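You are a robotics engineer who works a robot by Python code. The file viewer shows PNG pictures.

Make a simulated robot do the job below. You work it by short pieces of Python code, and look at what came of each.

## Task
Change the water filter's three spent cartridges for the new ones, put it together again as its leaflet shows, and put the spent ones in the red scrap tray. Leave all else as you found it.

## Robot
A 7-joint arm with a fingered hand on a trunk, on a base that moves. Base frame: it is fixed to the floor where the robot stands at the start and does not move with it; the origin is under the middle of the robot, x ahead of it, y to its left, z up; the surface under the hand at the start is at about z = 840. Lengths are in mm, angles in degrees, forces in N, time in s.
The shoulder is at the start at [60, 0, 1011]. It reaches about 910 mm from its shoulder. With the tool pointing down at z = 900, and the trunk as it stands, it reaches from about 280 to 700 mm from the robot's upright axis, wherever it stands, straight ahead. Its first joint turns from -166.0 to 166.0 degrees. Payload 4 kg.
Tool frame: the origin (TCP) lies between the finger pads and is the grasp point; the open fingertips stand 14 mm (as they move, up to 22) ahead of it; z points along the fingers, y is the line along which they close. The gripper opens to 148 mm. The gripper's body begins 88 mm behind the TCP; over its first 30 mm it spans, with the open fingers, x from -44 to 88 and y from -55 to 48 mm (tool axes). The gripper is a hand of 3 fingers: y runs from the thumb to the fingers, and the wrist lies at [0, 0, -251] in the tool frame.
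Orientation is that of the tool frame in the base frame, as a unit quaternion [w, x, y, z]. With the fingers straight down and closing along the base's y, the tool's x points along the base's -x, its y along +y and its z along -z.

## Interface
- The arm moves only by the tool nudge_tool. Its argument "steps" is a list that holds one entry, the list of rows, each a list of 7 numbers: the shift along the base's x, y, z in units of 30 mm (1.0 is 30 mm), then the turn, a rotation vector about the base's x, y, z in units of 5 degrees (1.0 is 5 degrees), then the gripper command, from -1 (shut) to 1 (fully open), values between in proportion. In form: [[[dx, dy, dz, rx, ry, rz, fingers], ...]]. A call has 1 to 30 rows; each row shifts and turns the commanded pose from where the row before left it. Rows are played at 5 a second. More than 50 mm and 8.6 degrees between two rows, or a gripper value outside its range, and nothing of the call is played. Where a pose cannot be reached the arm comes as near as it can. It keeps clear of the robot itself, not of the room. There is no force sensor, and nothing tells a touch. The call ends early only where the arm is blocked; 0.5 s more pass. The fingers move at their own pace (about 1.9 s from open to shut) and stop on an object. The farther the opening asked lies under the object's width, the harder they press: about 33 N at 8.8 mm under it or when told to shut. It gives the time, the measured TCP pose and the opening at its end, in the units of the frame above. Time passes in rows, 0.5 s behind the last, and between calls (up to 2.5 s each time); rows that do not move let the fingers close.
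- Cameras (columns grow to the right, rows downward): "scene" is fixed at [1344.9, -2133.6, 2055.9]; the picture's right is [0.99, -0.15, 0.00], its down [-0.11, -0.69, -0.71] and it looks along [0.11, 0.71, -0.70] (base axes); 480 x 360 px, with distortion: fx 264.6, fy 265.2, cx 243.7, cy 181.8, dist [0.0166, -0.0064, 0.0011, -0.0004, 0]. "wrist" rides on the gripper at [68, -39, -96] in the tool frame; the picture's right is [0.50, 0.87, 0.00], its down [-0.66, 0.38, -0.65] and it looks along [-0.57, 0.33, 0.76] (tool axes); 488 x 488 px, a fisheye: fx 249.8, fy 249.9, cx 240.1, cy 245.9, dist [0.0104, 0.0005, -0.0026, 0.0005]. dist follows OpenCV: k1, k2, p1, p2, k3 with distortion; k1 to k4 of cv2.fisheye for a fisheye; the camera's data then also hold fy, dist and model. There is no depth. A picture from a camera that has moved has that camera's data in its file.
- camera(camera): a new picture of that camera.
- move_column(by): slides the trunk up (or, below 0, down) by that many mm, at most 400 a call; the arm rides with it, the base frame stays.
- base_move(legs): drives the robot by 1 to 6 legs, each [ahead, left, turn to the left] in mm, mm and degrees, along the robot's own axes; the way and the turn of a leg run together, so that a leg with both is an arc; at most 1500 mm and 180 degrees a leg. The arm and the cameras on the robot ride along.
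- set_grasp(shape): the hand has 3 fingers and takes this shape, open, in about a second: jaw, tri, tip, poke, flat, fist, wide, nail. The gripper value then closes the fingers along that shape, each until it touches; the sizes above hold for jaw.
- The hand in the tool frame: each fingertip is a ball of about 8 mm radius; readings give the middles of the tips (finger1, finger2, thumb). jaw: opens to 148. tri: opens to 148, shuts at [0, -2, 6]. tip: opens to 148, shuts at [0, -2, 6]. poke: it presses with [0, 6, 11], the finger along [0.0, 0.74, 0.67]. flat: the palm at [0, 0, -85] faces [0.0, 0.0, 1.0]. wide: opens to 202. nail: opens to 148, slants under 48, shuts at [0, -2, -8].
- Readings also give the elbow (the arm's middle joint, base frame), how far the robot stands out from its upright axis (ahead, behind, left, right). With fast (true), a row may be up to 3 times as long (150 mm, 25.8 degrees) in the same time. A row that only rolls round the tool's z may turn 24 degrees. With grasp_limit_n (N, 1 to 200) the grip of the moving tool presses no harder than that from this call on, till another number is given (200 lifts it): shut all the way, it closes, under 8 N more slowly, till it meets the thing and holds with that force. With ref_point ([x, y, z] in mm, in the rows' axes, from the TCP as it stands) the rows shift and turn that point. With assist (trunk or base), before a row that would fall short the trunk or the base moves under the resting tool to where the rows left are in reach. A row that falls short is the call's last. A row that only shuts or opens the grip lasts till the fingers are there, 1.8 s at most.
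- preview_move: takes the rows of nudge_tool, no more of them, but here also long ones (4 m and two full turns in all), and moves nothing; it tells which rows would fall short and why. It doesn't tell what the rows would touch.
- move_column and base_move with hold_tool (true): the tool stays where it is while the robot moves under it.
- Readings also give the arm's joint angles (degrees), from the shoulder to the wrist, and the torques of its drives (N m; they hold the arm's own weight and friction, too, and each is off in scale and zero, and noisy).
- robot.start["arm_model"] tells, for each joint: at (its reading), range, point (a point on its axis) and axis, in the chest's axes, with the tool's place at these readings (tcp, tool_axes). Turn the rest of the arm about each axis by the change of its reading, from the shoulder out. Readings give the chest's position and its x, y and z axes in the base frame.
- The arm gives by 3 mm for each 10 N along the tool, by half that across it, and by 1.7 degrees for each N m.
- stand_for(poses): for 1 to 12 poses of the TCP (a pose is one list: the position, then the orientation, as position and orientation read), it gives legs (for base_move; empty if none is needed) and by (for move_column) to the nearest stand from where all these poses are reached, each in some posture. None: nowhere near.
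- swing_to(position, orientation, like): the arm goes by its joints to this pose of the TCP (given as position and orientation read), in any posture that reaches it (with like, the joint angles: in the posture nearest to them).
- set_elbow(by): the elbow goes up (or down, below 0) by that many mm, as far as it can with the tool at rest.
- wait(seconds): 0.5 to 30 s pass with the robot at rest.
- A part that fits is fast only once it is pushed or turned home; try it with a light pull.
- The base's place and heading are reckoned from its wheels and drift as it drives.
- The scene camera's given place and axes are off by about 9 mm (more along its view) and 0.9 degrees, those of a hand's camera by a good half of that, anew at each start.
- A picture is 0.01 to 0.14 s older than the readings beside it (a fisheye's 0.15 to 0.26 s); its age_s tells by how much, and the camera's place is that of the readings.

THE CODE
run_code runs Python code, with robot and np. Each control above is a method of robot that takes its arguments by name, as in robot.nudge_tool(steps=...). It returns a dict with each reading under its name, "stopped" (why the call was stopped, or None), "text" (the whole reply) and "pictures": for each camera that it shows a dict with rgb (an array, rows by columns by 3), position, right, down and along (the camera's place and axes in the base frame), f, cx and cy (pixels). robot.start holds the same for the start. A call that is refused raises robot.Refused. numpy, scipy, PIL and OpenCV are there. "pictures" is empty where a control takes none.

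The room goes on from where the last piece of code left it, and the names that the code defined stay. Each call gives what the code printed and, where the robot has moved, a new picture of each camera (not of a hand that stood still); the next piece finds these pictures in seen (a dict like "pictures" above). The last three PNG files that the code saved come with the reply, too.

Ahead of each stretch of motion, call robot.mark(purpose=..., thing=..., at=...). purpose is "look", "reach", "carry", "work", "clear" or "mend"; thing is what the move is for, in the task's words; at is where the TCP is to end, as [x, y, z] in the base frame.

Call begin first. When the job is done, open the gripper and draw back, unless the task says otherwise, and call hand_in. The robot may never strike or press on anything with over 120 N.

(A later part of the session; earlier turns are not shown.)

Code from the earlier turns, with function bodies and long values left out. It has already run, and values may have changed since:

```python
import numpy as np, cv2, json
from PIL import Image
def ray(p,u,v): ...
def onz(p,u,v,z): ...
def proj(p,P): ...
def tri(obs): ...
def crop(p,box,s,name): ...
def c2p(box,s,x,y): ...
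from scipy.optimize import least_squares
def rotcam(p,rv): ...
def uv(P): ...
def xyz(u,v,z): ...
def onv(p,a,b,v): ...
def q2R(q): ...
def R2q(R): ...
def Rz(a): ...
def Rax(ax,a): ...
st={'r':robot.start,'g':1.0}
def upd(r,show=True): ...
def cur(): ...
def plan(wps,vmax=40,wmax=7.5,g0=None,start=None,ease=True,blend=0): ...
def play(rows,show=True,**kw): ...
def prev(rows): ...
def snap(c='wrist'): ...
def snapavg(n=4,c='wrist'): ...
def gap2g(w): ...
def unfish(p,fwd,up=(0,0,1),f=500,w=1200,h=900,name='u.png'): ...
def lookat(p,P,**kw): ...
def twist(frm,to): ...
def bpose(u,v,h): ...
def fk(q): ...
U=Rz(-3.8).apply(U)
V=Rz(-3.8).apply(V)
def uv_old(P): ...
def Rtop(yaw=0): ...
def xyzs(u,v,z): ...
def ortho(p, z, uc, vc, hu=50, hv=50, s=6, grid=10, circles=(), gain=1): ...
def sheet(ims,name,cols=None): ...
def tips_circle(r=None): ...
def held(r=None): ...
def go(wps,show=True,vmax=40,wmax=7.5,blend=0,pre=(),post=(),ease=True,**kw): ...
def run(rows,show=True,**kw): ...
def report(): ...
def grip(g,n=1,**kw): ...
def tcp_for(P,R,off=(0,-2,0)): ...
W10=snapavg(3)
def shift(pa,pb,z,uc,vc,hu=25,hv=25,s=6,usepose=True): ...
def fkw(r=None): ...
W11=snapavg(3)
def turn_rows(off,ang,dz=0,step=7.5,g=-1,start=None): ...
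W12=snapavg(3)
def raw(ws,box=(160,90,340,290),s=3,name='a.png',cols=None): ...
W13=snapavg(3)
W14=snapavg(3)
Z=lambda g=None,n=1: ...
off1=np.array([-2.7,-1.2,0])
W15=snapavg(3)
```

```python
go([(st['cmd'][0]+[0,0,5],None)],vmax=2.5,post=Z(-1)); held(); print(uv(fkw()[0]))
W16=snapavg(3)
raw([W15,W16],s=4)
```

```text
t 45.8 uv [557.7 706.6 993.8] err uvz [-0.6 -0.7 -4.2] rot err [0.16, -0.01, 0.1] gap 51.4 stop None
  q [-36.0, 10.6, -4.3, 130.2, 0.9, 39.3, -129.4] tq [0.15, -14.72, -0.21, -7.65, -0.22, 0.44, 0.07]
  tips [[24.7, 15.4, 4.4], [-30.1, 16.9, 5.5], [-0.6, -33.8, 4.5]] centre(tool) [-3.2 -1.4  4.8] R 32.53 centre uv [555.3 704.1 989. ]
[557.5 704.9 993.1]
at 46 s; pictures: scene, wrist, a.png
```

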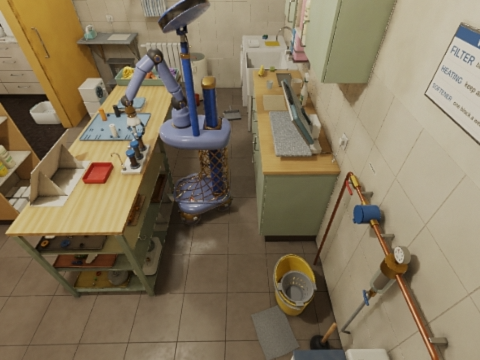

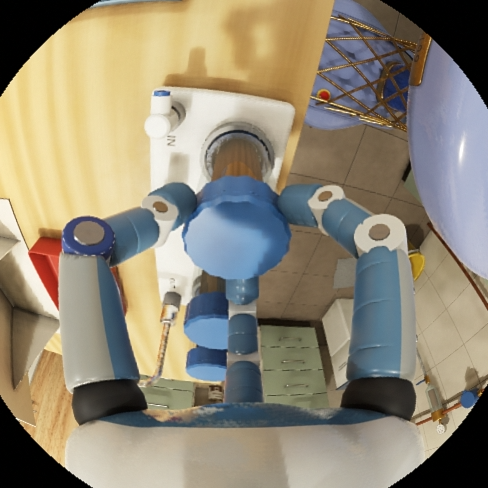

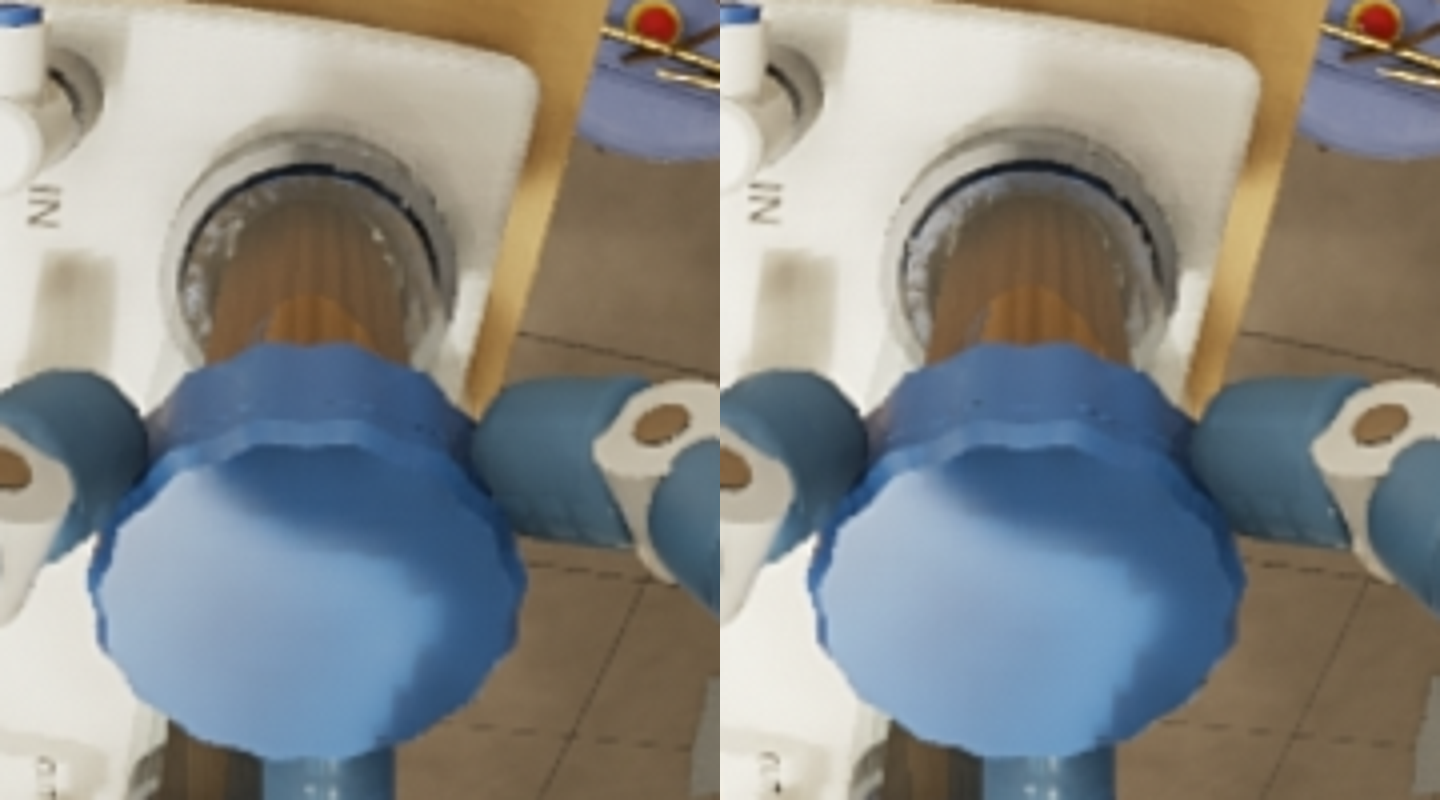

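```python
robot.mark(purpose="work",thing="first housing",at=[float(x) for x in st['cmd'][0]+[0,0,-7]])
go([(st['cmd'][0]+[0,0,-7.5],None)],vmax=3,post=Z(-1)); held(); print(uv(fkw()[0]))
W17=snapavg(3)
def ring_profile(p,z,uc,vc,r0,r1,a0,a1,n=60):
    rs=np.arange(r0,r1,0.1); an=np.radians(np.linspace(a0,a1,n)); RR,AA=np.meshgrid(rs,an)
    m=proj(p,xyzs(uc+RR*np.cos(AA),vc+RR*np.sin(AA),z).reshape(-1,3)).reshape(*RR.shape,2).astype(np.float32)
    return rs,an,cv2.remap(p['rgb'].astype(np.float32),m[...,0],m[...,1],cv2.INTER_CUBIC)
raw([W10,W15,W16,W17],box=(190,110,290,200),s=7,cols=2)
```

```text
t 47.0 uv [556.9 708.1 988.9] err uvz [-1.3  0.8 -1.6] rot err [0.09, 0.08, 0.1] gap 51.3 stop None
  q [-35.6, 11.1, -4.2, 130.7, 1.1, 38.3, -129.8] tq [-0.65, -12.3, 1.04, -5.42, 0.27, 0.27, 0.03]
  tips [[24.7, 15.4, 4.4], [-30.1, 16.9, 5.5], [-0.6, -33.8, 4.5]] centre(tool) [-3.2 -1.4  4.8] R 32.53 centre uv [554.6 705.6 984.1]
[558.1 707.3 988.4]
at 47 s; pictures: scene, wrist, a.png
```

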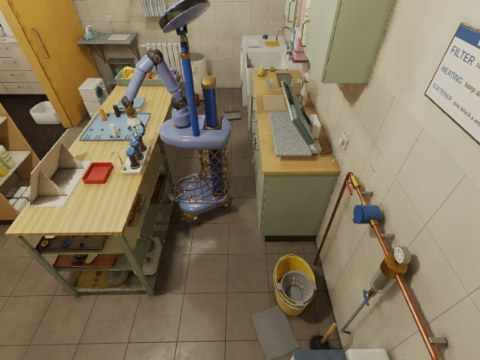

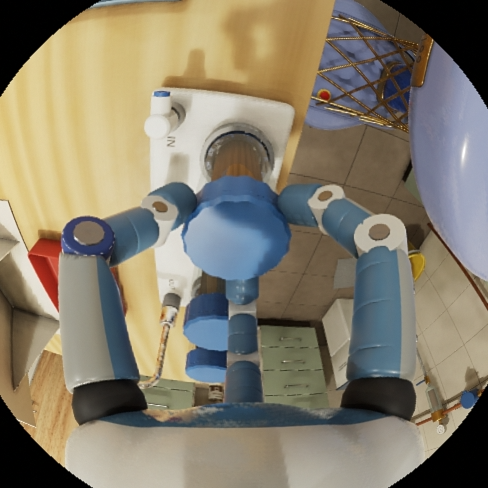

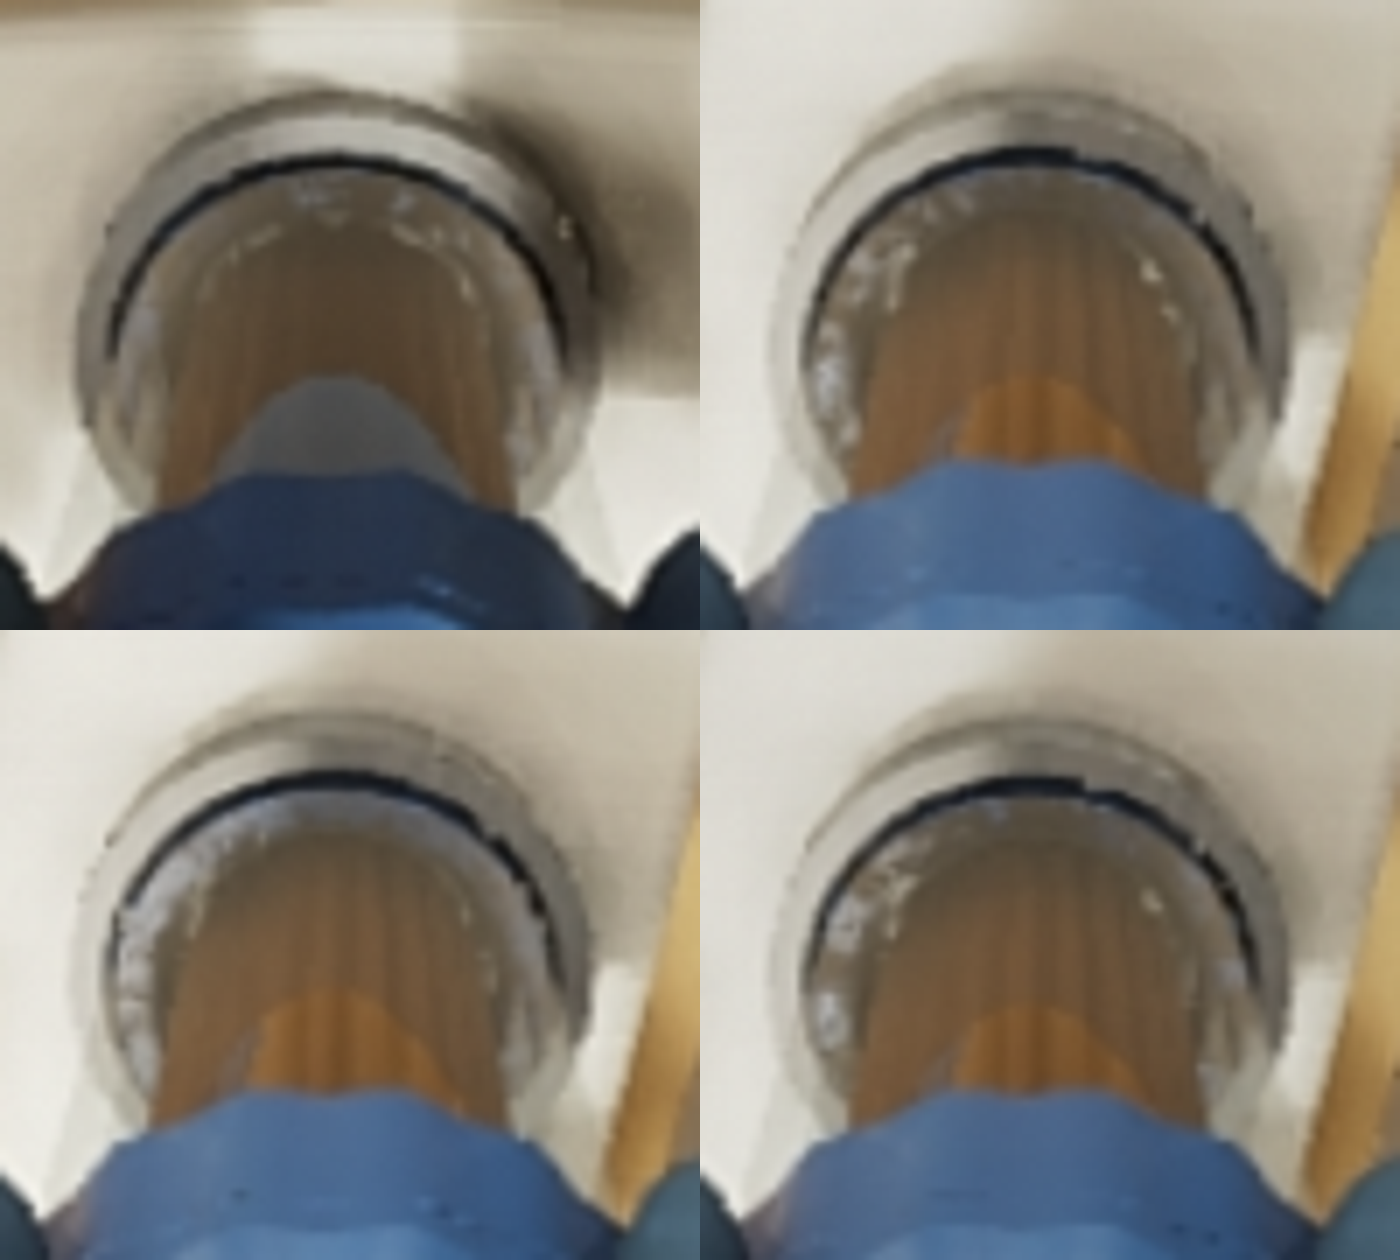

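```python
def pshift(a,b,x,y,h=12):
    ga=cv2.cvtColor(a['rgb'].astype(np.float32),cv2.COLOR_RGB2GRAY); gb=cv2.cvtColor(b['rgb'].astype(np.float32),cv2.COLOR_RGB2GRAY)
    T=ga[y-h:y+h+1,x-h:x+h+1]; M=np.array([[1,0,x-h],[0,1,y-h]],np.float32)
    try: cc,M=cv2.findTransformECC(T,gb,M,cv2.MOTION_TRANSLATION,(3,100,1e-6),None,3)
    except cv2.error: return np.array([np.nan,np.nan]),0
    return M[:,2]-[x-h,y-h],cc
pts=dict(tray=(38,247,870),stand=(12,206,842),matedge=(175,6,848),edge=(325,35,840),shadow=(225,45,840),inlet=(160,100,905),IN=(171,142,862),corner=(288,110,862),tapfoot=(170,300,880),cap2=(198,335,994),cap3=(198,370,994),floor=(345,265,0),red=(323,96,250),heldcap=(200,265,990))
for n,(x,y,z) in pts.items():
    h=5 if n=='matedge' else 10
    X=onz(W15,x,y,z); pred=proj(W15,X-[0,0,4.3])[0]-[x,y]
    a,c=pshift(W15,W16,x,y,h); b,c2=pshift(W15,W17,x,y,h)
    print(n,'15->16',np.round(a,2).tolist(),round(c,3),' if static & hand up 4.3:',np.round(pred,2).tolist(),' 15->17',np.round(b,2).tolist())
```

```text
tray 15->16 [1.6, -1.5] 0.996  if static & hand up 4.3: [1.45, -1.94]  15->17 [0.86, 0.06]
stand 15->16 [1.44, -1.28] 0.988  if static & hand up 4.3: [1.62, -1.59]  15->17 [0.65, 0.17]
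matedge 15->16 [1.96, -0.29] 0.988  if static & hand up 4.3: [1.13, 0.95]  15->17 [0.05, -0.05]
edge 15->16 [-0.27, -0.1] 0.987  if static & hand up 4.3: [-1.44, 0.42]  15->17 [0.25, -0.14]
shadow 15->16 [0.47, -1.77] 0.999  if static & hand up 4.3: [0.24, 0.37]  15->17 [-0.04, -0.45]
inlet 15->16 [-0.57, -0.19] 0.99  if static & hand up 4.3: [1.69, -0.84]  15->17 [-0.58, 0.29]
IN 15->16 [0.17, -0.69] 0.985  if static & hand up 4.3: [1.09, -1.36]  15->17 [-0.02, 0.06]
corner 15->16 [0.5, -1.29] 0.997  if static & hand up 4.3: [-0.86, -0.82]  15->17 [0.01, -0.3]
tapfoot 15->16 [0.92, -1.49] 0.987  if static & hand up 4.3: [0.55, -2.42]  15->17 [0.52, -0.07]
cap2 15->16 [0.75, -1.29] 0.984  if static & hand up 4.3: [0.56, -4.88]  15->17 [0.06, -0.18]
cap3 15->16 [1.46, -1.52] 0.996  if static & hand up 4.3: [0.37, -3.86]  15->17 [0.89, -0.02]
floor 15->16 [0.04, -0.25] 0.965  if static & hand up 4.3: [-0.19, -0.46]  15->17 [0.14, -0.14]
red 15->16 [0.17, -0.45] 0.966  if static & hand up 4.3: [-0.41, -0.17]  15->17 [0.57, -0.35]
heldcap 15->16 [0.17, -0.33] 0.994  if static & hand up 4.3: [0.9, -5.48]  15->17 [0.01, 0.46]
at 47 s; pictures: none, as the robot has not moved
```

```python
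rows=turn_rows(off1,40,dz=0.5,step=8)+Z(-1); prev(rows)
run(rows); held(); print(uv(fkw()[0]))
W18=snapavg(3)
raw([W17,W18],box=(190,110,290,200),s=7,cols=2)
```

```text
6 rows: every row is in reach
fingertips at the last pose, as now bent (base frame): [[957.0, -487.0, 986.0], [967.0, -541.0, 985.0], [912.0, -519.0, 986.0]]
t 48.4 uv [555.5 708.5 988.6] err uvz [-0.9  0.4 -2.4] rot err [0.16, 0.04, 0.06] gap 51.3 stop None
  q [-29.1, 11.2, 2.5, 130.2, -0.9, 38.6, -168.2] tq [-0.29, -12.57, 1.1, -6.54, 0.13, -0.06, -0.03]
  tips [[24.7, 15.4, 4.4], [-30.1, 16.9, 5.5], [-0.6, -33.8, 4.5]] centre(tool) [-3.2 -1.4  4.8] R 32.53 centre uv [555.3 705.1 983.8]
[555.2 707.  989.5]
at 48 s; pictures: scene, wrist, a.png
```

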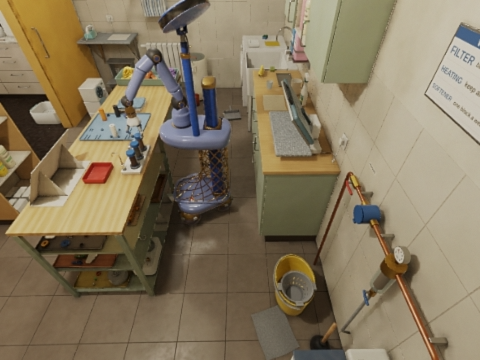

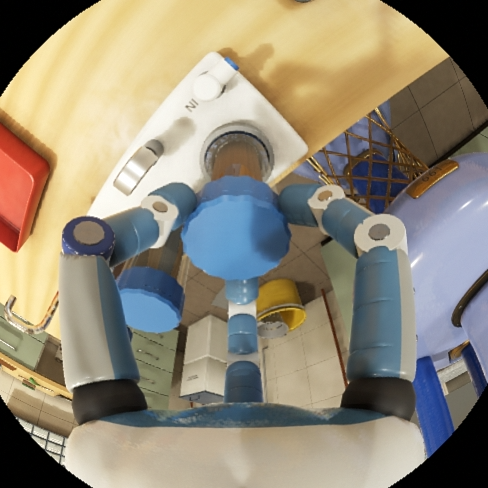

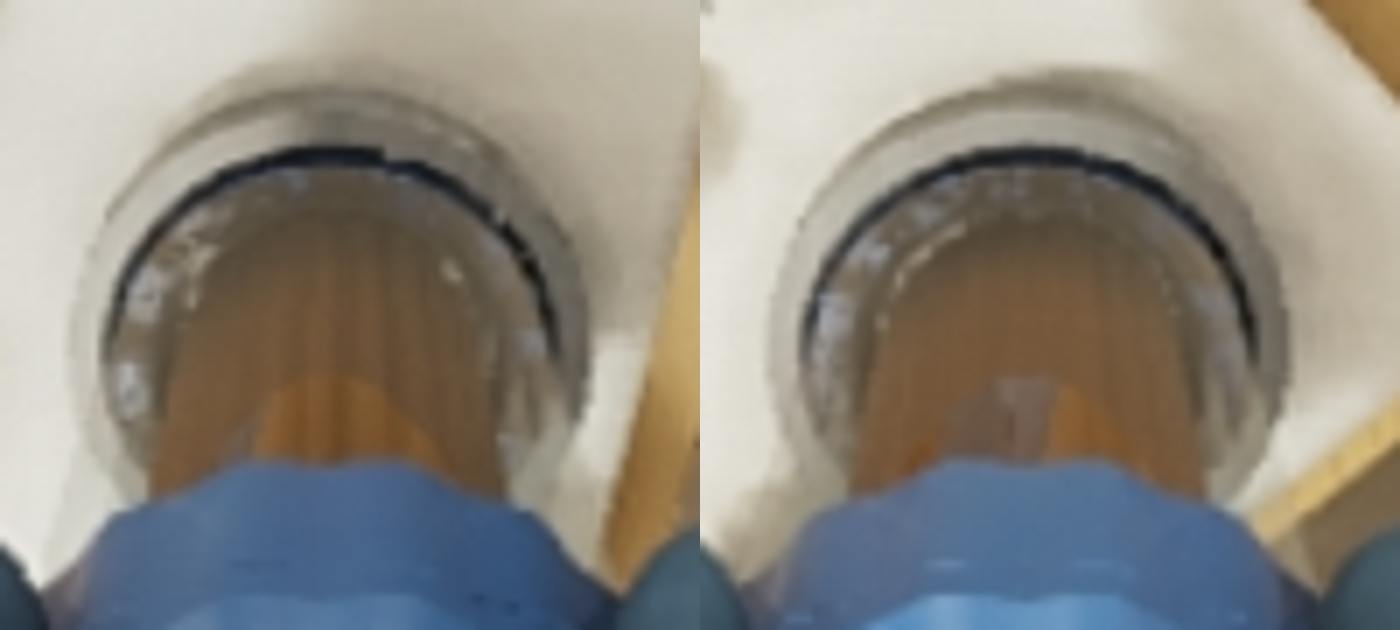

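```python
p,R=st['cmd']; H1c=p+R.apply(off1); print(uv(H1c))
def roll_rows(ang,g,step=22,ease=True):
    n=max(1,int(np.ceil(abs(ang)/step)))
    if ease and n>2: n+=1; w=np.ones(n); w[0]=w[-1]=0.5
    else: w=np.ones(n)
    return [[0,0,0,0,0,float(ang*x/w.sum()/5),g] for x in w]
g62=gap2g(63)
d=(H1c-p)/30
rows=[[0,0,-2/30,0,0,0,-1],[0,0,0,0,0,0,g62],[float(d[0]),float(d[1]),0,0,0,0,g62]]+roll_rows(-340,g62)+Z(g62)
prev(rows)
```

```text
[556.2 705.2 991. ]
21 rows: every row is in reach
fingertips at the last pose, as now bent (base frame): [[946.0, -487.0, 984.0], [974.0, -535.0, 983.0], [915.0, -533.0, 984.0]]
at 48 s; pictures: scene, wrist
```

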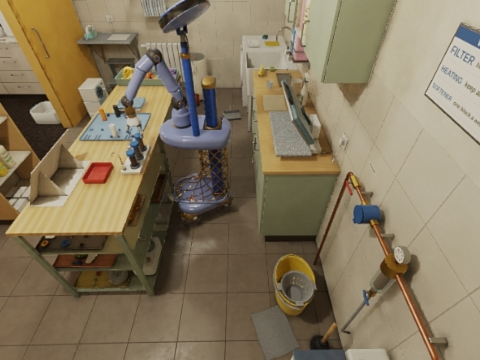

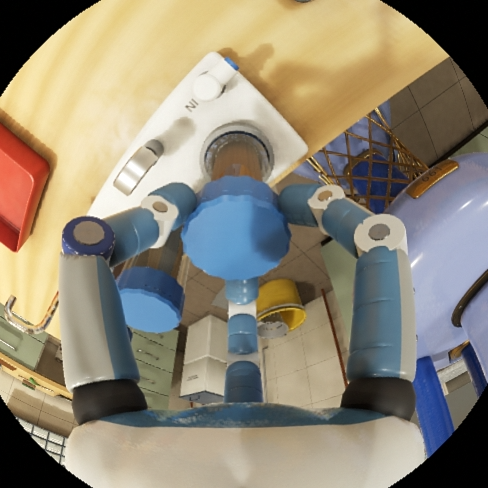

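```python
robot.mark(purpose="work",thing="first housing",at=[float(x) for x in H1c])
run(rows); held(); W19=snapavg(3); r19=st['r']
grip(-1,1,grasp_limit_n=25); held()
run([[0,0,2/30,0,0,0,-1]]+roll_rows(110,-1,step=20)+Z(-1)); held(); print(uv(fkw()[0])); W20=snapavg(3)
raw([W19,W20],s=4)
```

```text
t 53.5 uv [556.4 705.2 990.4] err uvz [0.2 0.  1.4] rot err [-0.22, 0.07, 0.1] gap 64.5 stop None
  q [-86.3, 21.3, -61.7, 130.1, 28.3, 42.8, 144.5] tq [0.5, -7.97, -1.79, -4.56, -0.1, 0.03, 0.0]
  tips [[34.0, 19.9, 6.0], [-34.2, 20.6, 5.5], [0.8, -39.7, 4.6]] centre(tool) [-0.3 -0.   5.4] R 39.68 centre uv [556.6 705.  985. ]
t 54.6 uv [556.5 705.4 990.1] err uvz [0.3 0.1 1.1] rot err [-0.11, 0.04, 0.29] gap 52.4 stop None
  q [-86.3, 21.3, -61.6, 130.2, 28.3, 42.8, 144.5] tq [0.5, -8.21, -1.89, -4.82, 0.12, -0.15, -0.02]
  tips [[28.3, 16.7, 5.2], [-27.7, 16.3, 5.1], [0.2, -32.8, 5.3]] centre(tool) [ 0.4 -0.2  5.2] R 32.6 centre uv [556.1 705.5 984.9]
t 56.7 uv [555.4 705.8 989.7] err uvz [-0.8  0.6 -1.3] rot err [0.13, -0.19, 0.56] gap 52.4 stop None
  q [-64.1, 13.8, -35.2, 129.8, 12.3, 39.6, 49.3] tq [-1.17, -10.46, 1.09, -5.57, 0.51, 0.18, -0.05]
  tips [[27.8, 17.7, 5.4], [-27.7, 16.3, 5.1], [0.2, -32.8, 5.3]] centre(tool) [ 0.5 -0.2  5.3] R 32.64 centre uv [555.3 705.4 984.4]
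[555.  705.3 989.4]
at 57 s; pictures: scene, wrist, a.png
```

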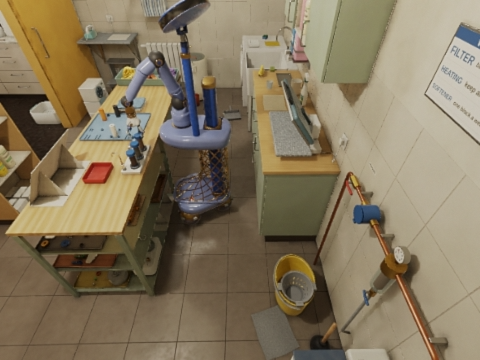

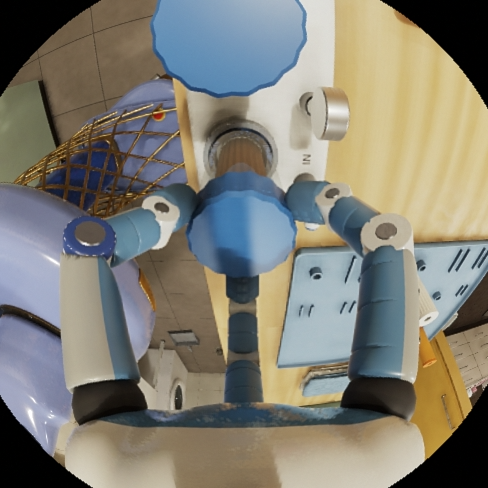

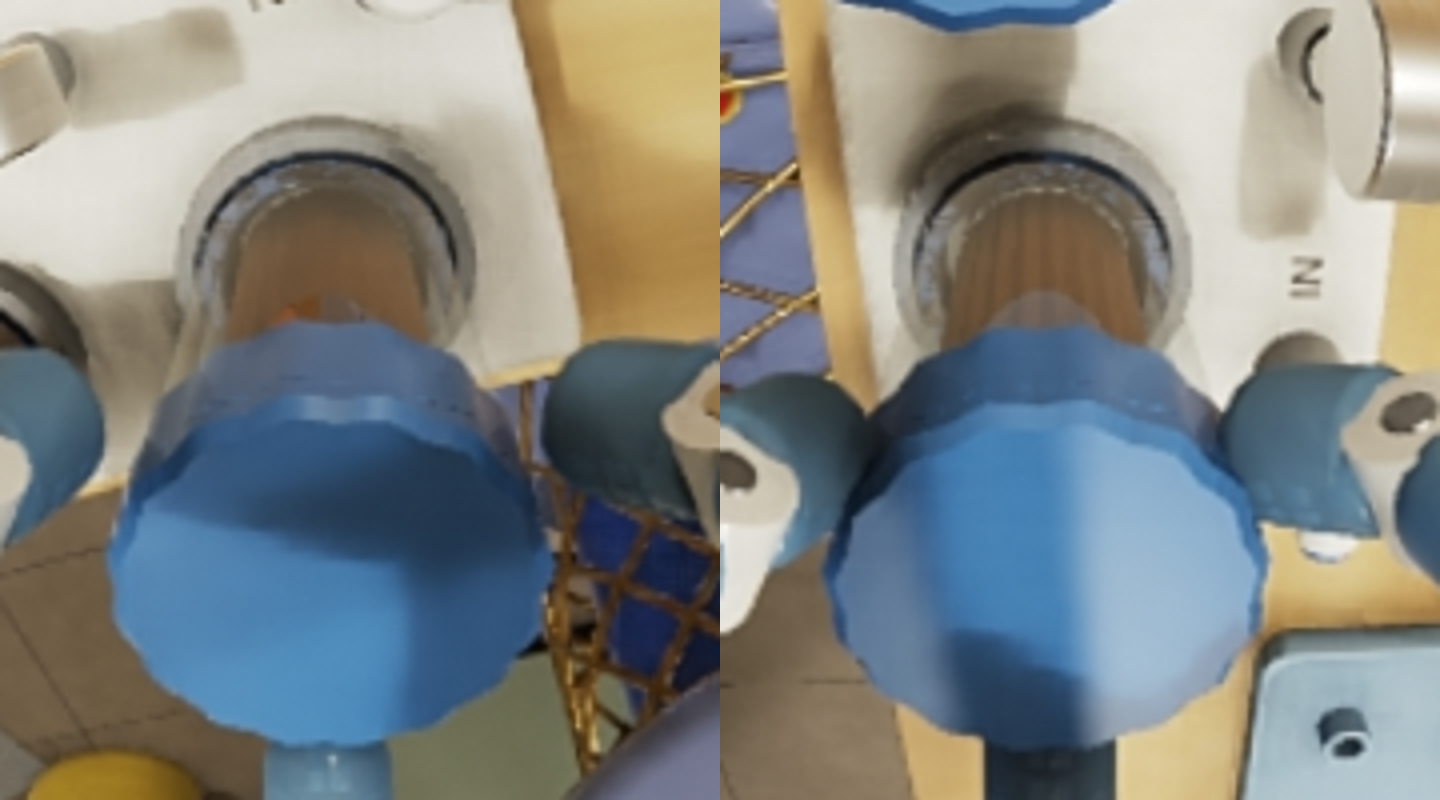

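```python
run([[0,0,1.5/30,0,0,0,-1]]+roll_rows(115,-1,step=20)+Z(-1)); held(); print(uv(fkw()[0])); W21=snapavg(3)
raw([W10,W21],s=4)
```

```text
t 58.6 uv [555.1 706.6 990.7] err uvz [-1.1  1.4 -1.8] rot err [0.11, 0.12, 0.46] gap 52.3 stop None
  q [-46.3, 11.7, -15.6, 130.0, 4.8, 38.7, -58.3] tq [-0.42, -11.38, 0.68, -5.38, 0.12, 0.47, 0.0]
  tips [[27.8, 17.7, 5.4], [-27.7, 16.3, 5.1], [0.2, -32.8, 5.3]] centre(tool) [ 0.5 -0.2  5.3] R 32.64 centre uv [555.6 706.7 985.4]
[555.  705.1 990.2]
at 59 s; pictures: scene, wrist, a.png
```

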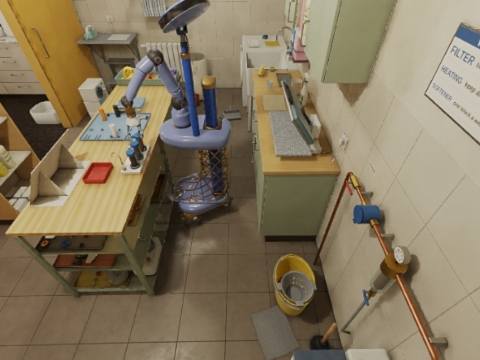

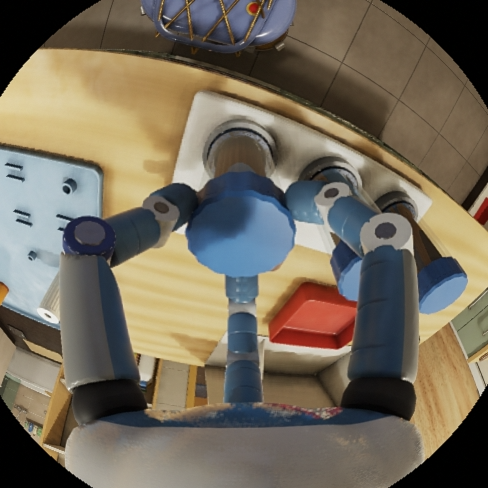

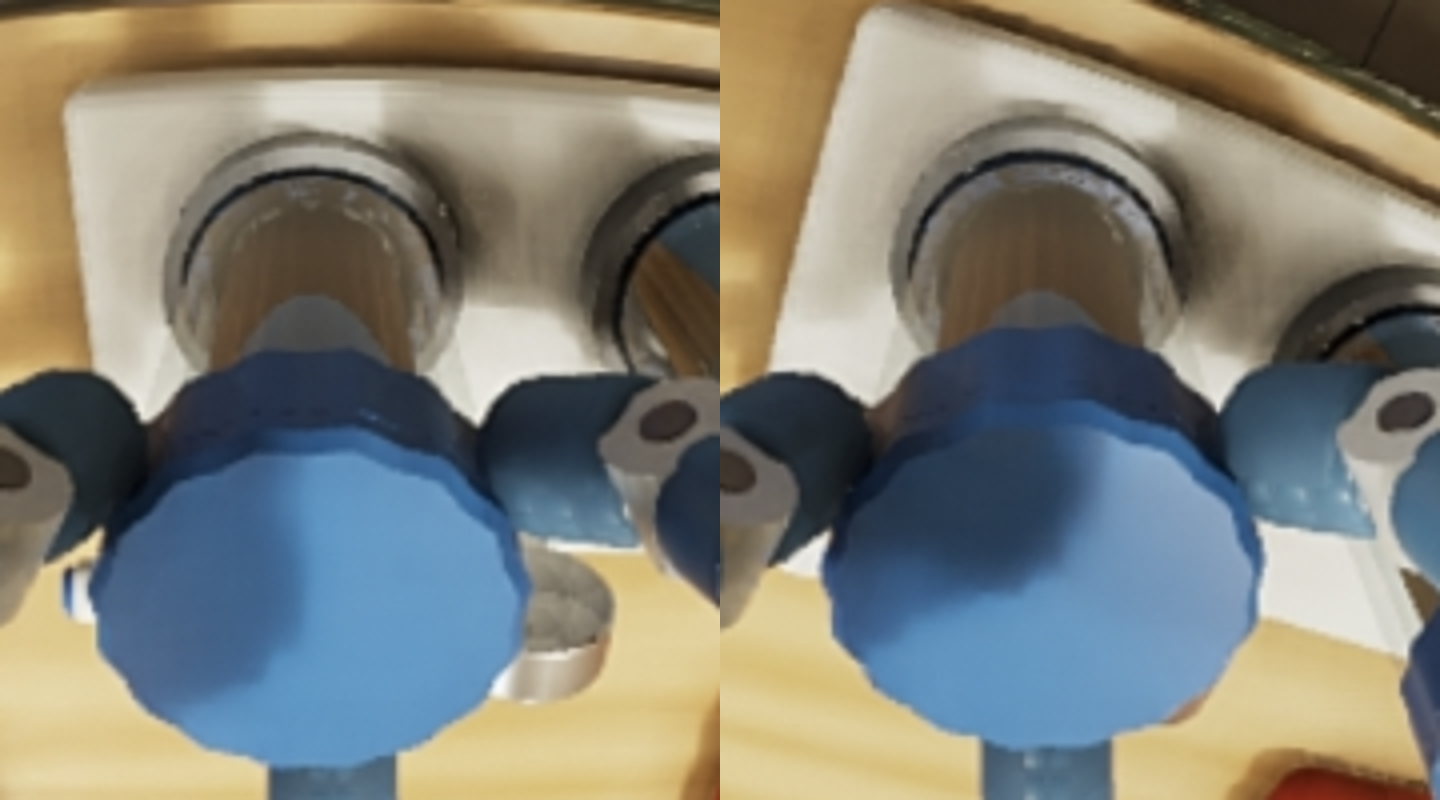

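```python
run([[0,0,2/30,0,0,0,-1]]+roll_rows(115,-1,step=20)+Z(-1)); held(); print(uv(fkw()[0])); W22=snapavg(3)
raw([W18,W22],box=(100,60,330,340),s=3.3)
```

```text
t 60.5 uv [556.  705.2 991.6] err uvz [-0.2 -0.1 -2.9] rot err [0.04, -0.16, 0.23] gap 51.8 stop None
  q [-32.0, 11.2, -0.2, 129.9, 0.3, 39.0, -169.0] tq [0.19, -14.17, 0.51, -7.42, 0.02, -0.59, -0.01]
  tips [[28.9, 16.4, 4.2], [-27.0, 15.9, 5.3], [0.2, -32.8, 5.3]] centre(tool) [ 1.1 -0.4  4.9] R 32.46 centre uv [555.3 706.1 986.7]
[556.2 704.9 991.1]
at 60 s; pictures: scene, wrist, a.png
```

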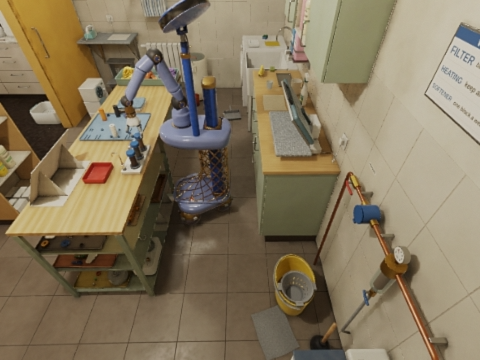

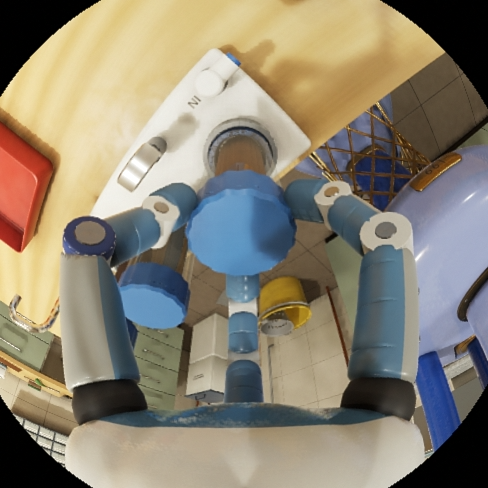

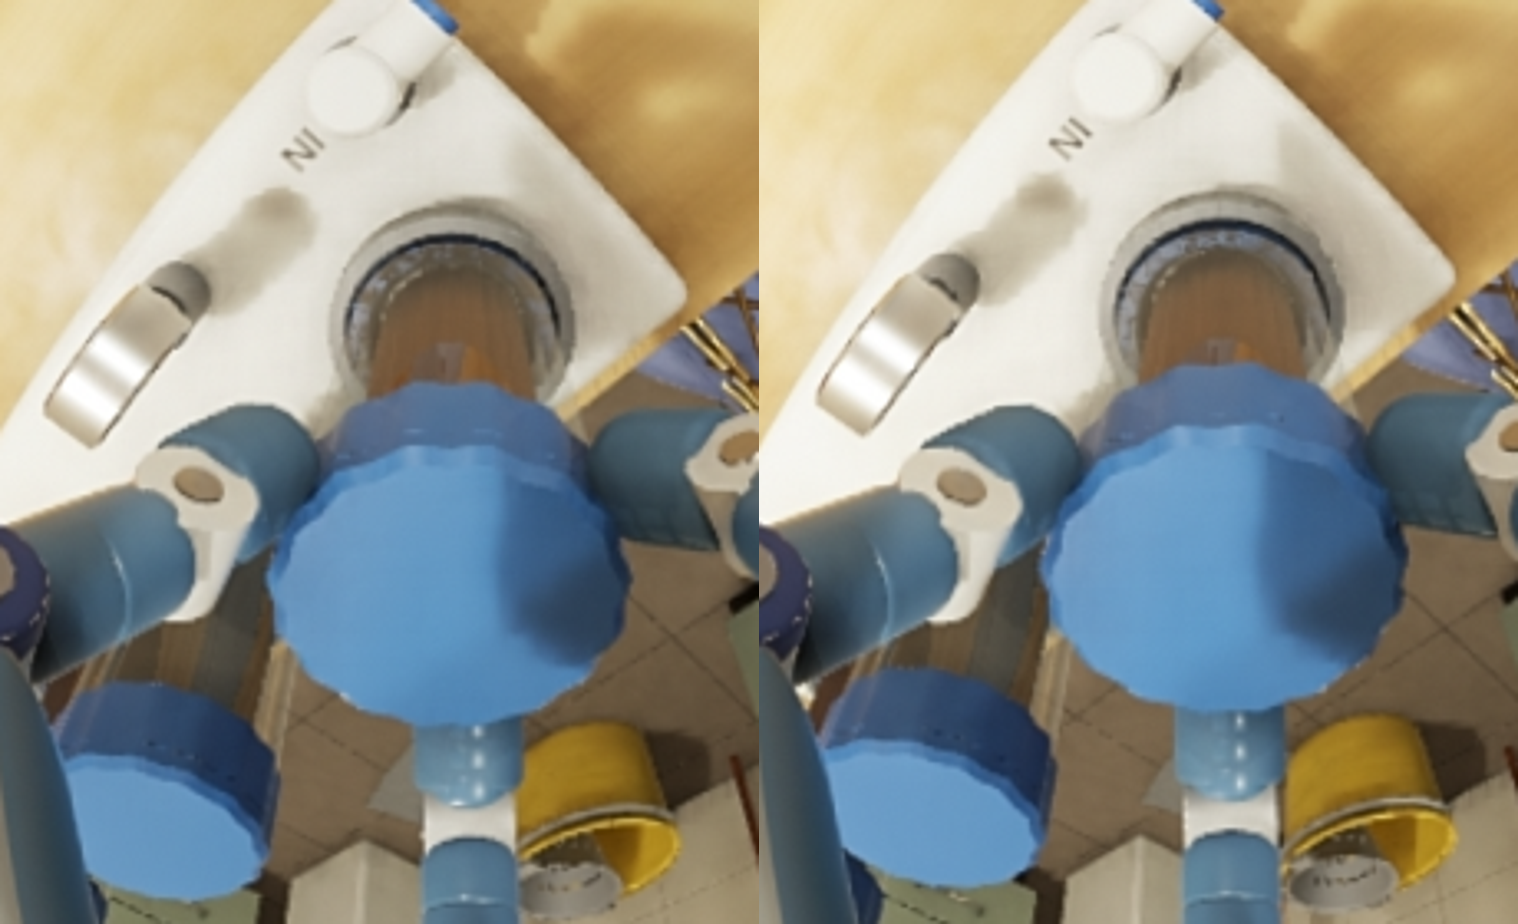

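```python
def movecam(p,x):
    q=rotcam(p,np.radians(x[3:6])); q['position']=np.array(p['position'])+x[:3]; return q
def relmotion(a,b,pts,h=10,init=(0,0)):
    X=[];Y=[]
    ga=cv2.cvtColor(a['rgb'].astype(np.float32),cv2.COLOR_RGB2GRAY); gb=cv2.cvtColor(b['rgb'].astype(np.float32),cv2.COLOR_RGB2GRAY)
    for n,(x,y,z) in pts.items():
        T=ga[y-h:y+h+1,x-h:x+h+1]; res=cv2.matchTemplate(gb[max(0,y-h-10):y+h+11,max(0,x-h-10):x+h+11],T,cv2.TM_CCOEFF_NORMED); _,_,_,loc=cv2.minMaxLoc(res)
        M=np.array([[1,0,max(0,x-h-10)+loc[0]],[0,1,max(0,y-h-10)+loc[1]]],np.float32)
        try: cc,M=cv2.findTransformECC(T,gb,M,cv2.MOTION_TRANSLATION,(3,100,1e-6),None,3)
        except cv2.error: print('fail',n); continue
        X.append(onz(a,x,y,z)); Y.append(M[:,2]+h)
    return np.array(X),np.array(Y)
pts=dict(inlet=(226,64,900),IN=(191,105,862),gfoot=(153,145,885),gauge=(122,186,925),corner=(302,149,862),cap2a=(172,326,990),cap2b=(172,274,972),tap=(12,302,985),tap2=(38,328,990),floor=(283,318,280))
X,Y=relmotion(W18,W22,pts)
r=least_squares(lambda x:(proj(movecam(W18,x),X)-Y).ravel(),np.zeros(6)); print('cam',np.round([r.x[:3]@U,r.x[:3]@V,r.x[2]],2).tolist(),np.round(r.x[3:],2).tolist(),np.round(r.fun,2).tolist())
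W22c=movecam(W18,r.x); W22c['rgb']=W22['rgb']
def capfit(p,uc,vc,z,R=25.3,a0=-180,a1=180,verbose=False):
    rs,an,I=ring_profile(p,z,uc,vc,R-6,R+5,a0,a1,180)
    blue=(I[...,2]-I[...,0])/(I.sum(-1)+30)
    return rs,an,blue
sheet([ortho(W18,990,555,705,40,40,8,circles=[(553,706,26)]),ortho(W22c,990,555,705,40,40,8,circles=[(553,706,26)])],'a.png')
```

```text
cam [1.79, -2.0, 1.6] [-0.3, 0.07, -1.15] [-0.12, -0.26, -0.14, 0.17, -0.38, 0.12, -0.09, 0.48, 0.68, -0.15, 0.99, -0.88, -0.6, 0.54, -0.32, -0.12, 0.25, -0.34, -0.37, 0.45]
at 60 s; pictures: a.png
```

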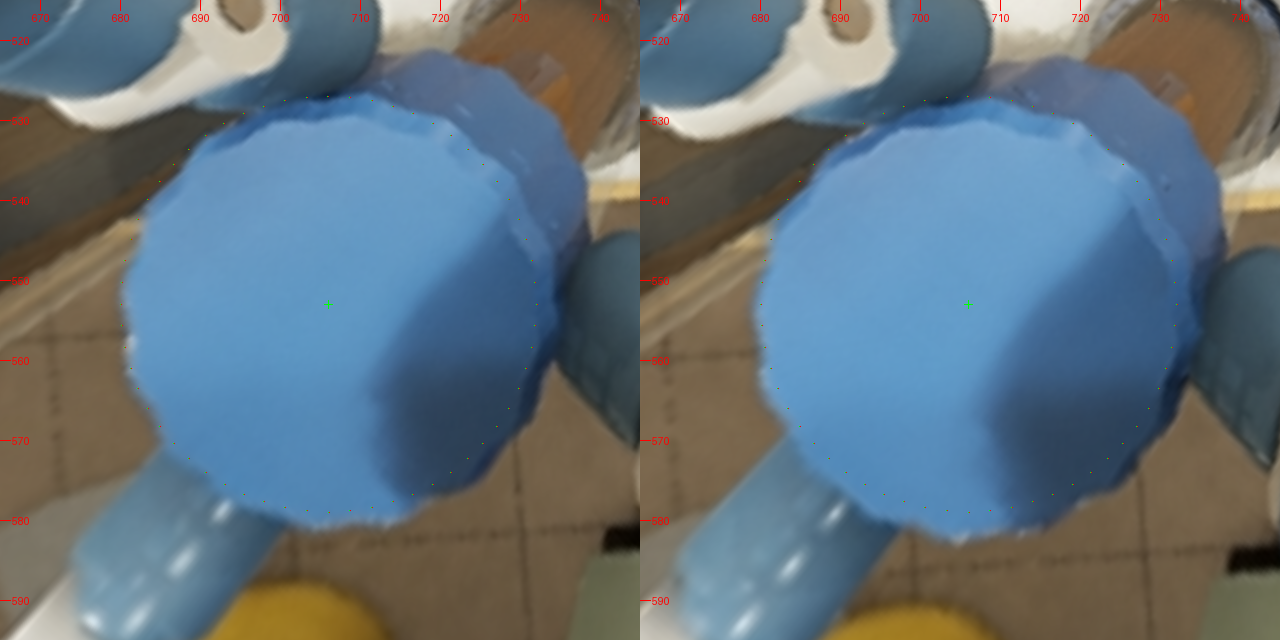

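```python
def status(): held(); print('  fk',uv(fkw()[0]),'cmd z',round(st['cmd'][0][2],1))
run([[0,0,-4/30,0,0,0,-1],[0,0,0,0,0,0,g62]]+roll_rows(-340,g62,step=23.5)+[[0,0,0,0,0,0,-1]]); status()
run([[0,0,2.5/30,0,0,0,-1]]+roll_rows(170,-1,step=22)+Z(-1)); status(); W23=snapavg(3)
```

```text
t 66.1 uv [555.5 705.2 991.2] err uvz [-0.7 -0.1  0.7] rot err [-0.25, -0.03, 0.29] gap 49.4 stop None
  q [-88.1, 22.2, -64.1, 129.7, 29.3, 44.2, 143.4] tq [0.52, -7.89, -2.1, -3.98, 0.01, 0.06, -0.02]
  tips [[29.3, 17.0, 5.3], [-28.9, 16.9, 5.9], [-0.2, -32.7, 5.6]] centre(tool) [0.2 0.7 5.6] R 33.35 centre uv [555.9 705.7 985.6]
  fk [555.7 704.4 991.8] cmd z 990.5
t 68.6 uv [554.5 705.8 992.1] err uvz [-1.7  0.5 -0.9] rot err [0.3, 0.12, 0.34] gap 49.3 stop None
  q [-57.0, 12.3, -27.3, 129.8, 8.5, 39.5, -6.9] tq [-0.17, -11.72, -0.19, -6.15, 0.14, -0.31, -0.04]
  tips [[27.8, 17.5, 6.1], [-28.4, 15.7, 4.7], [-0.1, -32.1, 6.0]] centre(tool) [0.2 0.4 5.6] R 32.47 centre uv [554.3 705.4 986.5]
  fk [555.2 706.3 992. ] cmd z 993.0
at 69 s; pictures: scene, wrist
```

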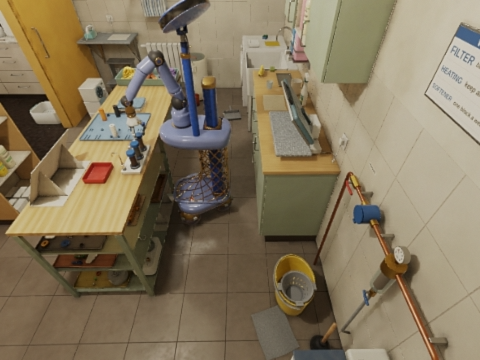

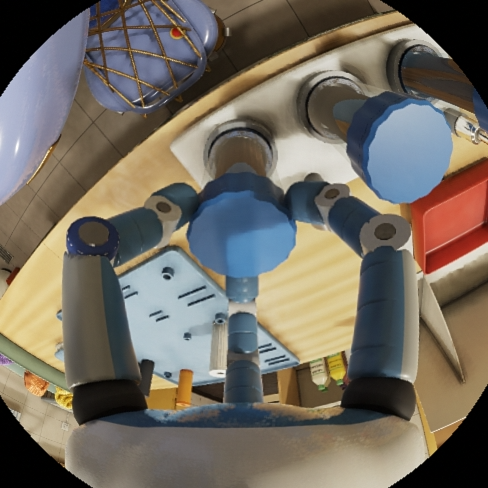

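```python
run([[0,0,3/30,0,0,0,-1]]+Z(-1)); status()
run(roll_rows(170,-1,step=22)+Z(-1)); status(); W24=snapavg(3)
raw([W22,W24],box=(100,60,330,340),s=3.3)
```

```text
t 69.0 uv [554.4 705.8 992.6] err uvz [-1.8  0.6 -3.4] rot err [0.15, 0.06, 0.18] gap 49.3 stop None
  q [-57.1, 12.2, -27.3, 129.8, 8.4, 39.7, -6.6] tq [-0.09, -13.67, -0.63, -7.8, 0.13, -0.29, -0.01]
  tips [[27.8, 17.5, 6.1], [-28.0, 17.0, 6.1], [-0.1, -32.1, 6.0]] centre(tool) [0.1 0.5 6.1] R 32.56 centre uv [554.  705.6 986.5]
  fk [555.7 706.  992.2] cmd z 996.0
t 71.2 uv [554.9 705.3 994. ] err uvz [-1.3  0.1 -2. ] rot err [0.1, -0.06, 0.3] gap 49.6 stop None
  q [-33.9, 10.9, -2.1, 129.7, 0.4, 39.5, -169.0] tq [0.02, -13.79, 0.72, -6.85, 0.02, -0.29, -0.02]
  tips [[29.4, 16.6, 6.0], [-28.7, 15.7, 5.2], [-0.1, -32.1, 6.0]] centre(tool) [0.6 0.8 5.7] R 32.88 centre uv [555.4 706.2 988.3]
  fk [555.8 705.9 993.2] cmd z 996.0
at 71 s; pictures: scene, wrist, a.png
```

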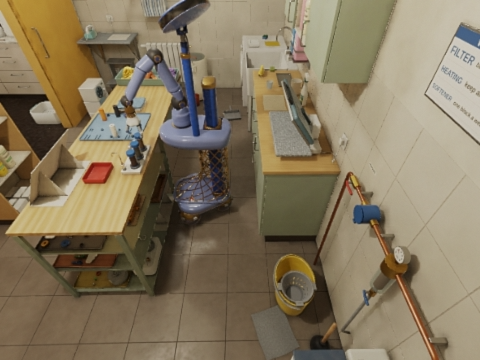

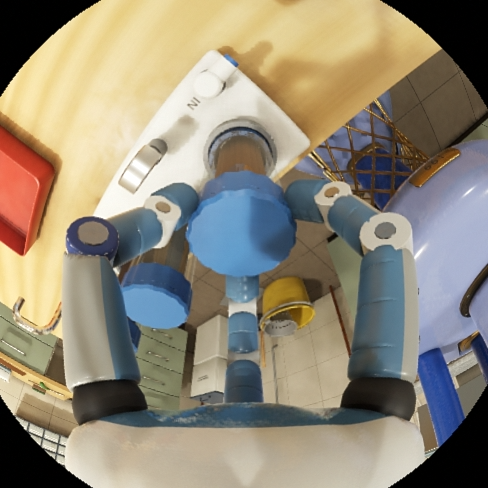

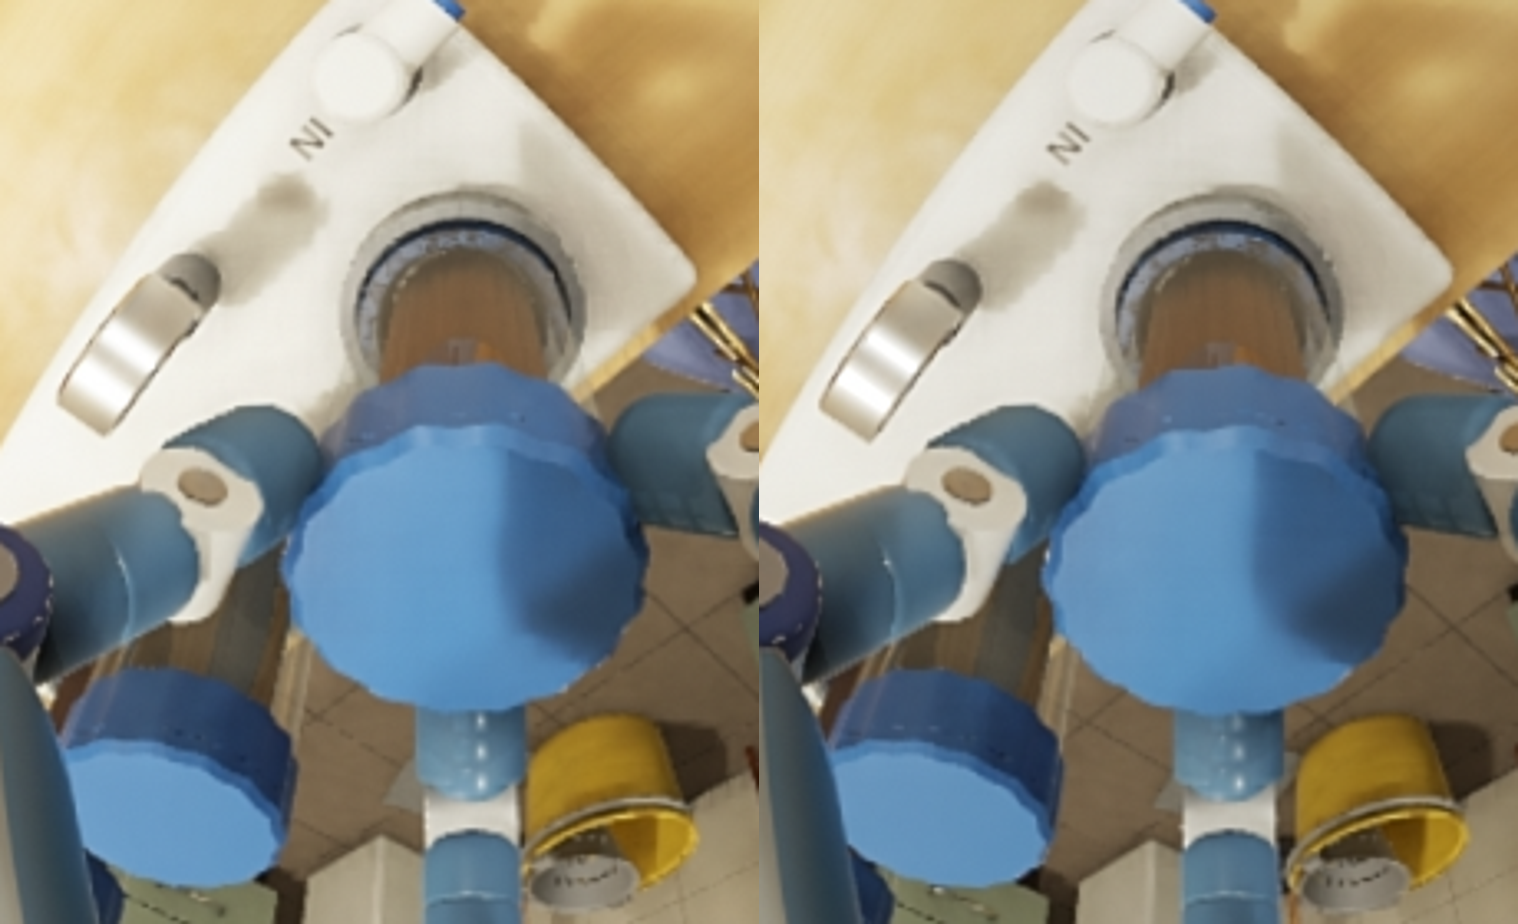

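```python
run([[0,0,-3.5/30,0,0,0,-1],[0,0,0,0,0,0,g62]]+roll_rows(-340,g62,step=23.5)+[[0,0,0,0,0,0,-1]]); status()
run([[0,0,3/30,0,0,0,-1]]+roll_rows(130,-1,step=22)+Z(-1)); status(); W25=snapavg(3)
```

```text
t 77.1 uv [555.6 706.1 992.4] err uvz [-0.6  0.9 -0.1] rot err [-0.04, -0.11, 0.45] gap 51.2 stop None
  q [-89.1, 22.8, -65.4, 129.7, 30.2, 44.7, 142.2] tq [0.25, -8.38, -2.4, -4.41, -0.08, 0.46, 0.02]
  tips [[29.1, 15.9, 5.3], [-29.1, 16.9, 5.4], [0.2, -32.5, 4.8]] centre(tool) [-0.3  0.6  5.2] R 33.11 centre uv [556.3 706.3 987.2]
  fk [555.7 705.9 992. ] cmd z 992.5
t 79.1 uv [555.3 705.2 993.1] err uvz [-0.9 -0.  -2.4] rot err [0.16, -0.16, 0.44] gap 51.1 stop None
  q [-64.6, 12.9, -35.6, 129.8, 11.4, 40.3, 30.2] tq [1.35, -11.68, -1.84, -6.17, -0.48, 0.13, 0.04]
  tips [[29.1, 15.9, 5.3], [-28.4, 17.7, 5.6], [0.2, -32.5, 4.8]] centre(tool) [-0.2  0.5  5.2] R 33.04 centre uv [554.8 705.5 987.9]
  fk [556.5 705.8 993.7] cmd z 995.5
at 79 s; pictures: scene, wrist
```

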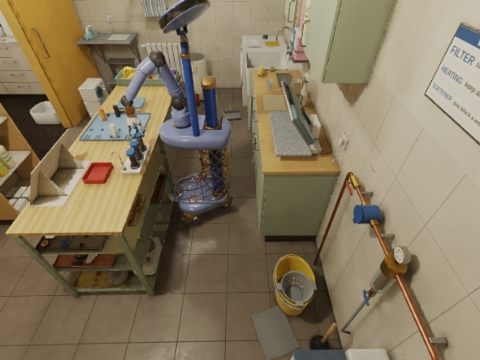

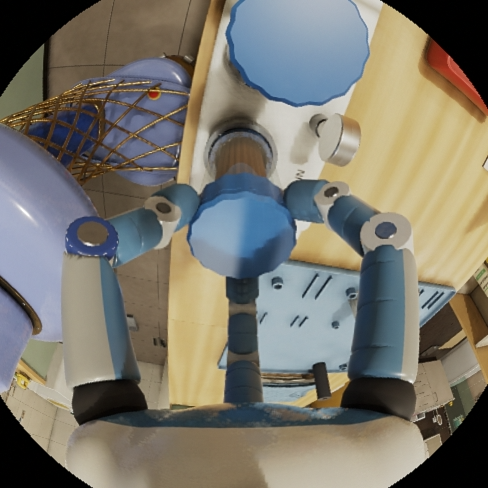

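```python
run([[0,0,1/30,0,0,0,-1]]+roll_rows(210,-1,step=22)+Z(-1)); status(); W26=snapavg(3)
raw([W24,W26],box=(150,90,330,290),s=4)
```

```text
t 81.8 uv [555.9 705.7 997. ] err uvz [-0.3  0.4  0.5] rot err [0.26, -0.01, 0.3] gap 51.1 stop None
  q [-35.7, 10.6, -4.0, 129.5, 1.1, 40.1, -169.7] tq [0.02, -9.79, 0.01, -4.66, 0.03, -0.09, 0.07]
  tips [[28.1, 16.6, 5.0], [-29.7, 17.3, 5.2], [0.2, -32.5, 4.8]] centre(tool) [-1.   0.7  5. ] R 33.18 centre uv [556.9 705.  992. ]
  fk [556.6 705.4 996.1] cmd z 996.5
at 82 s; pictures: scene, wrist, a.png
```

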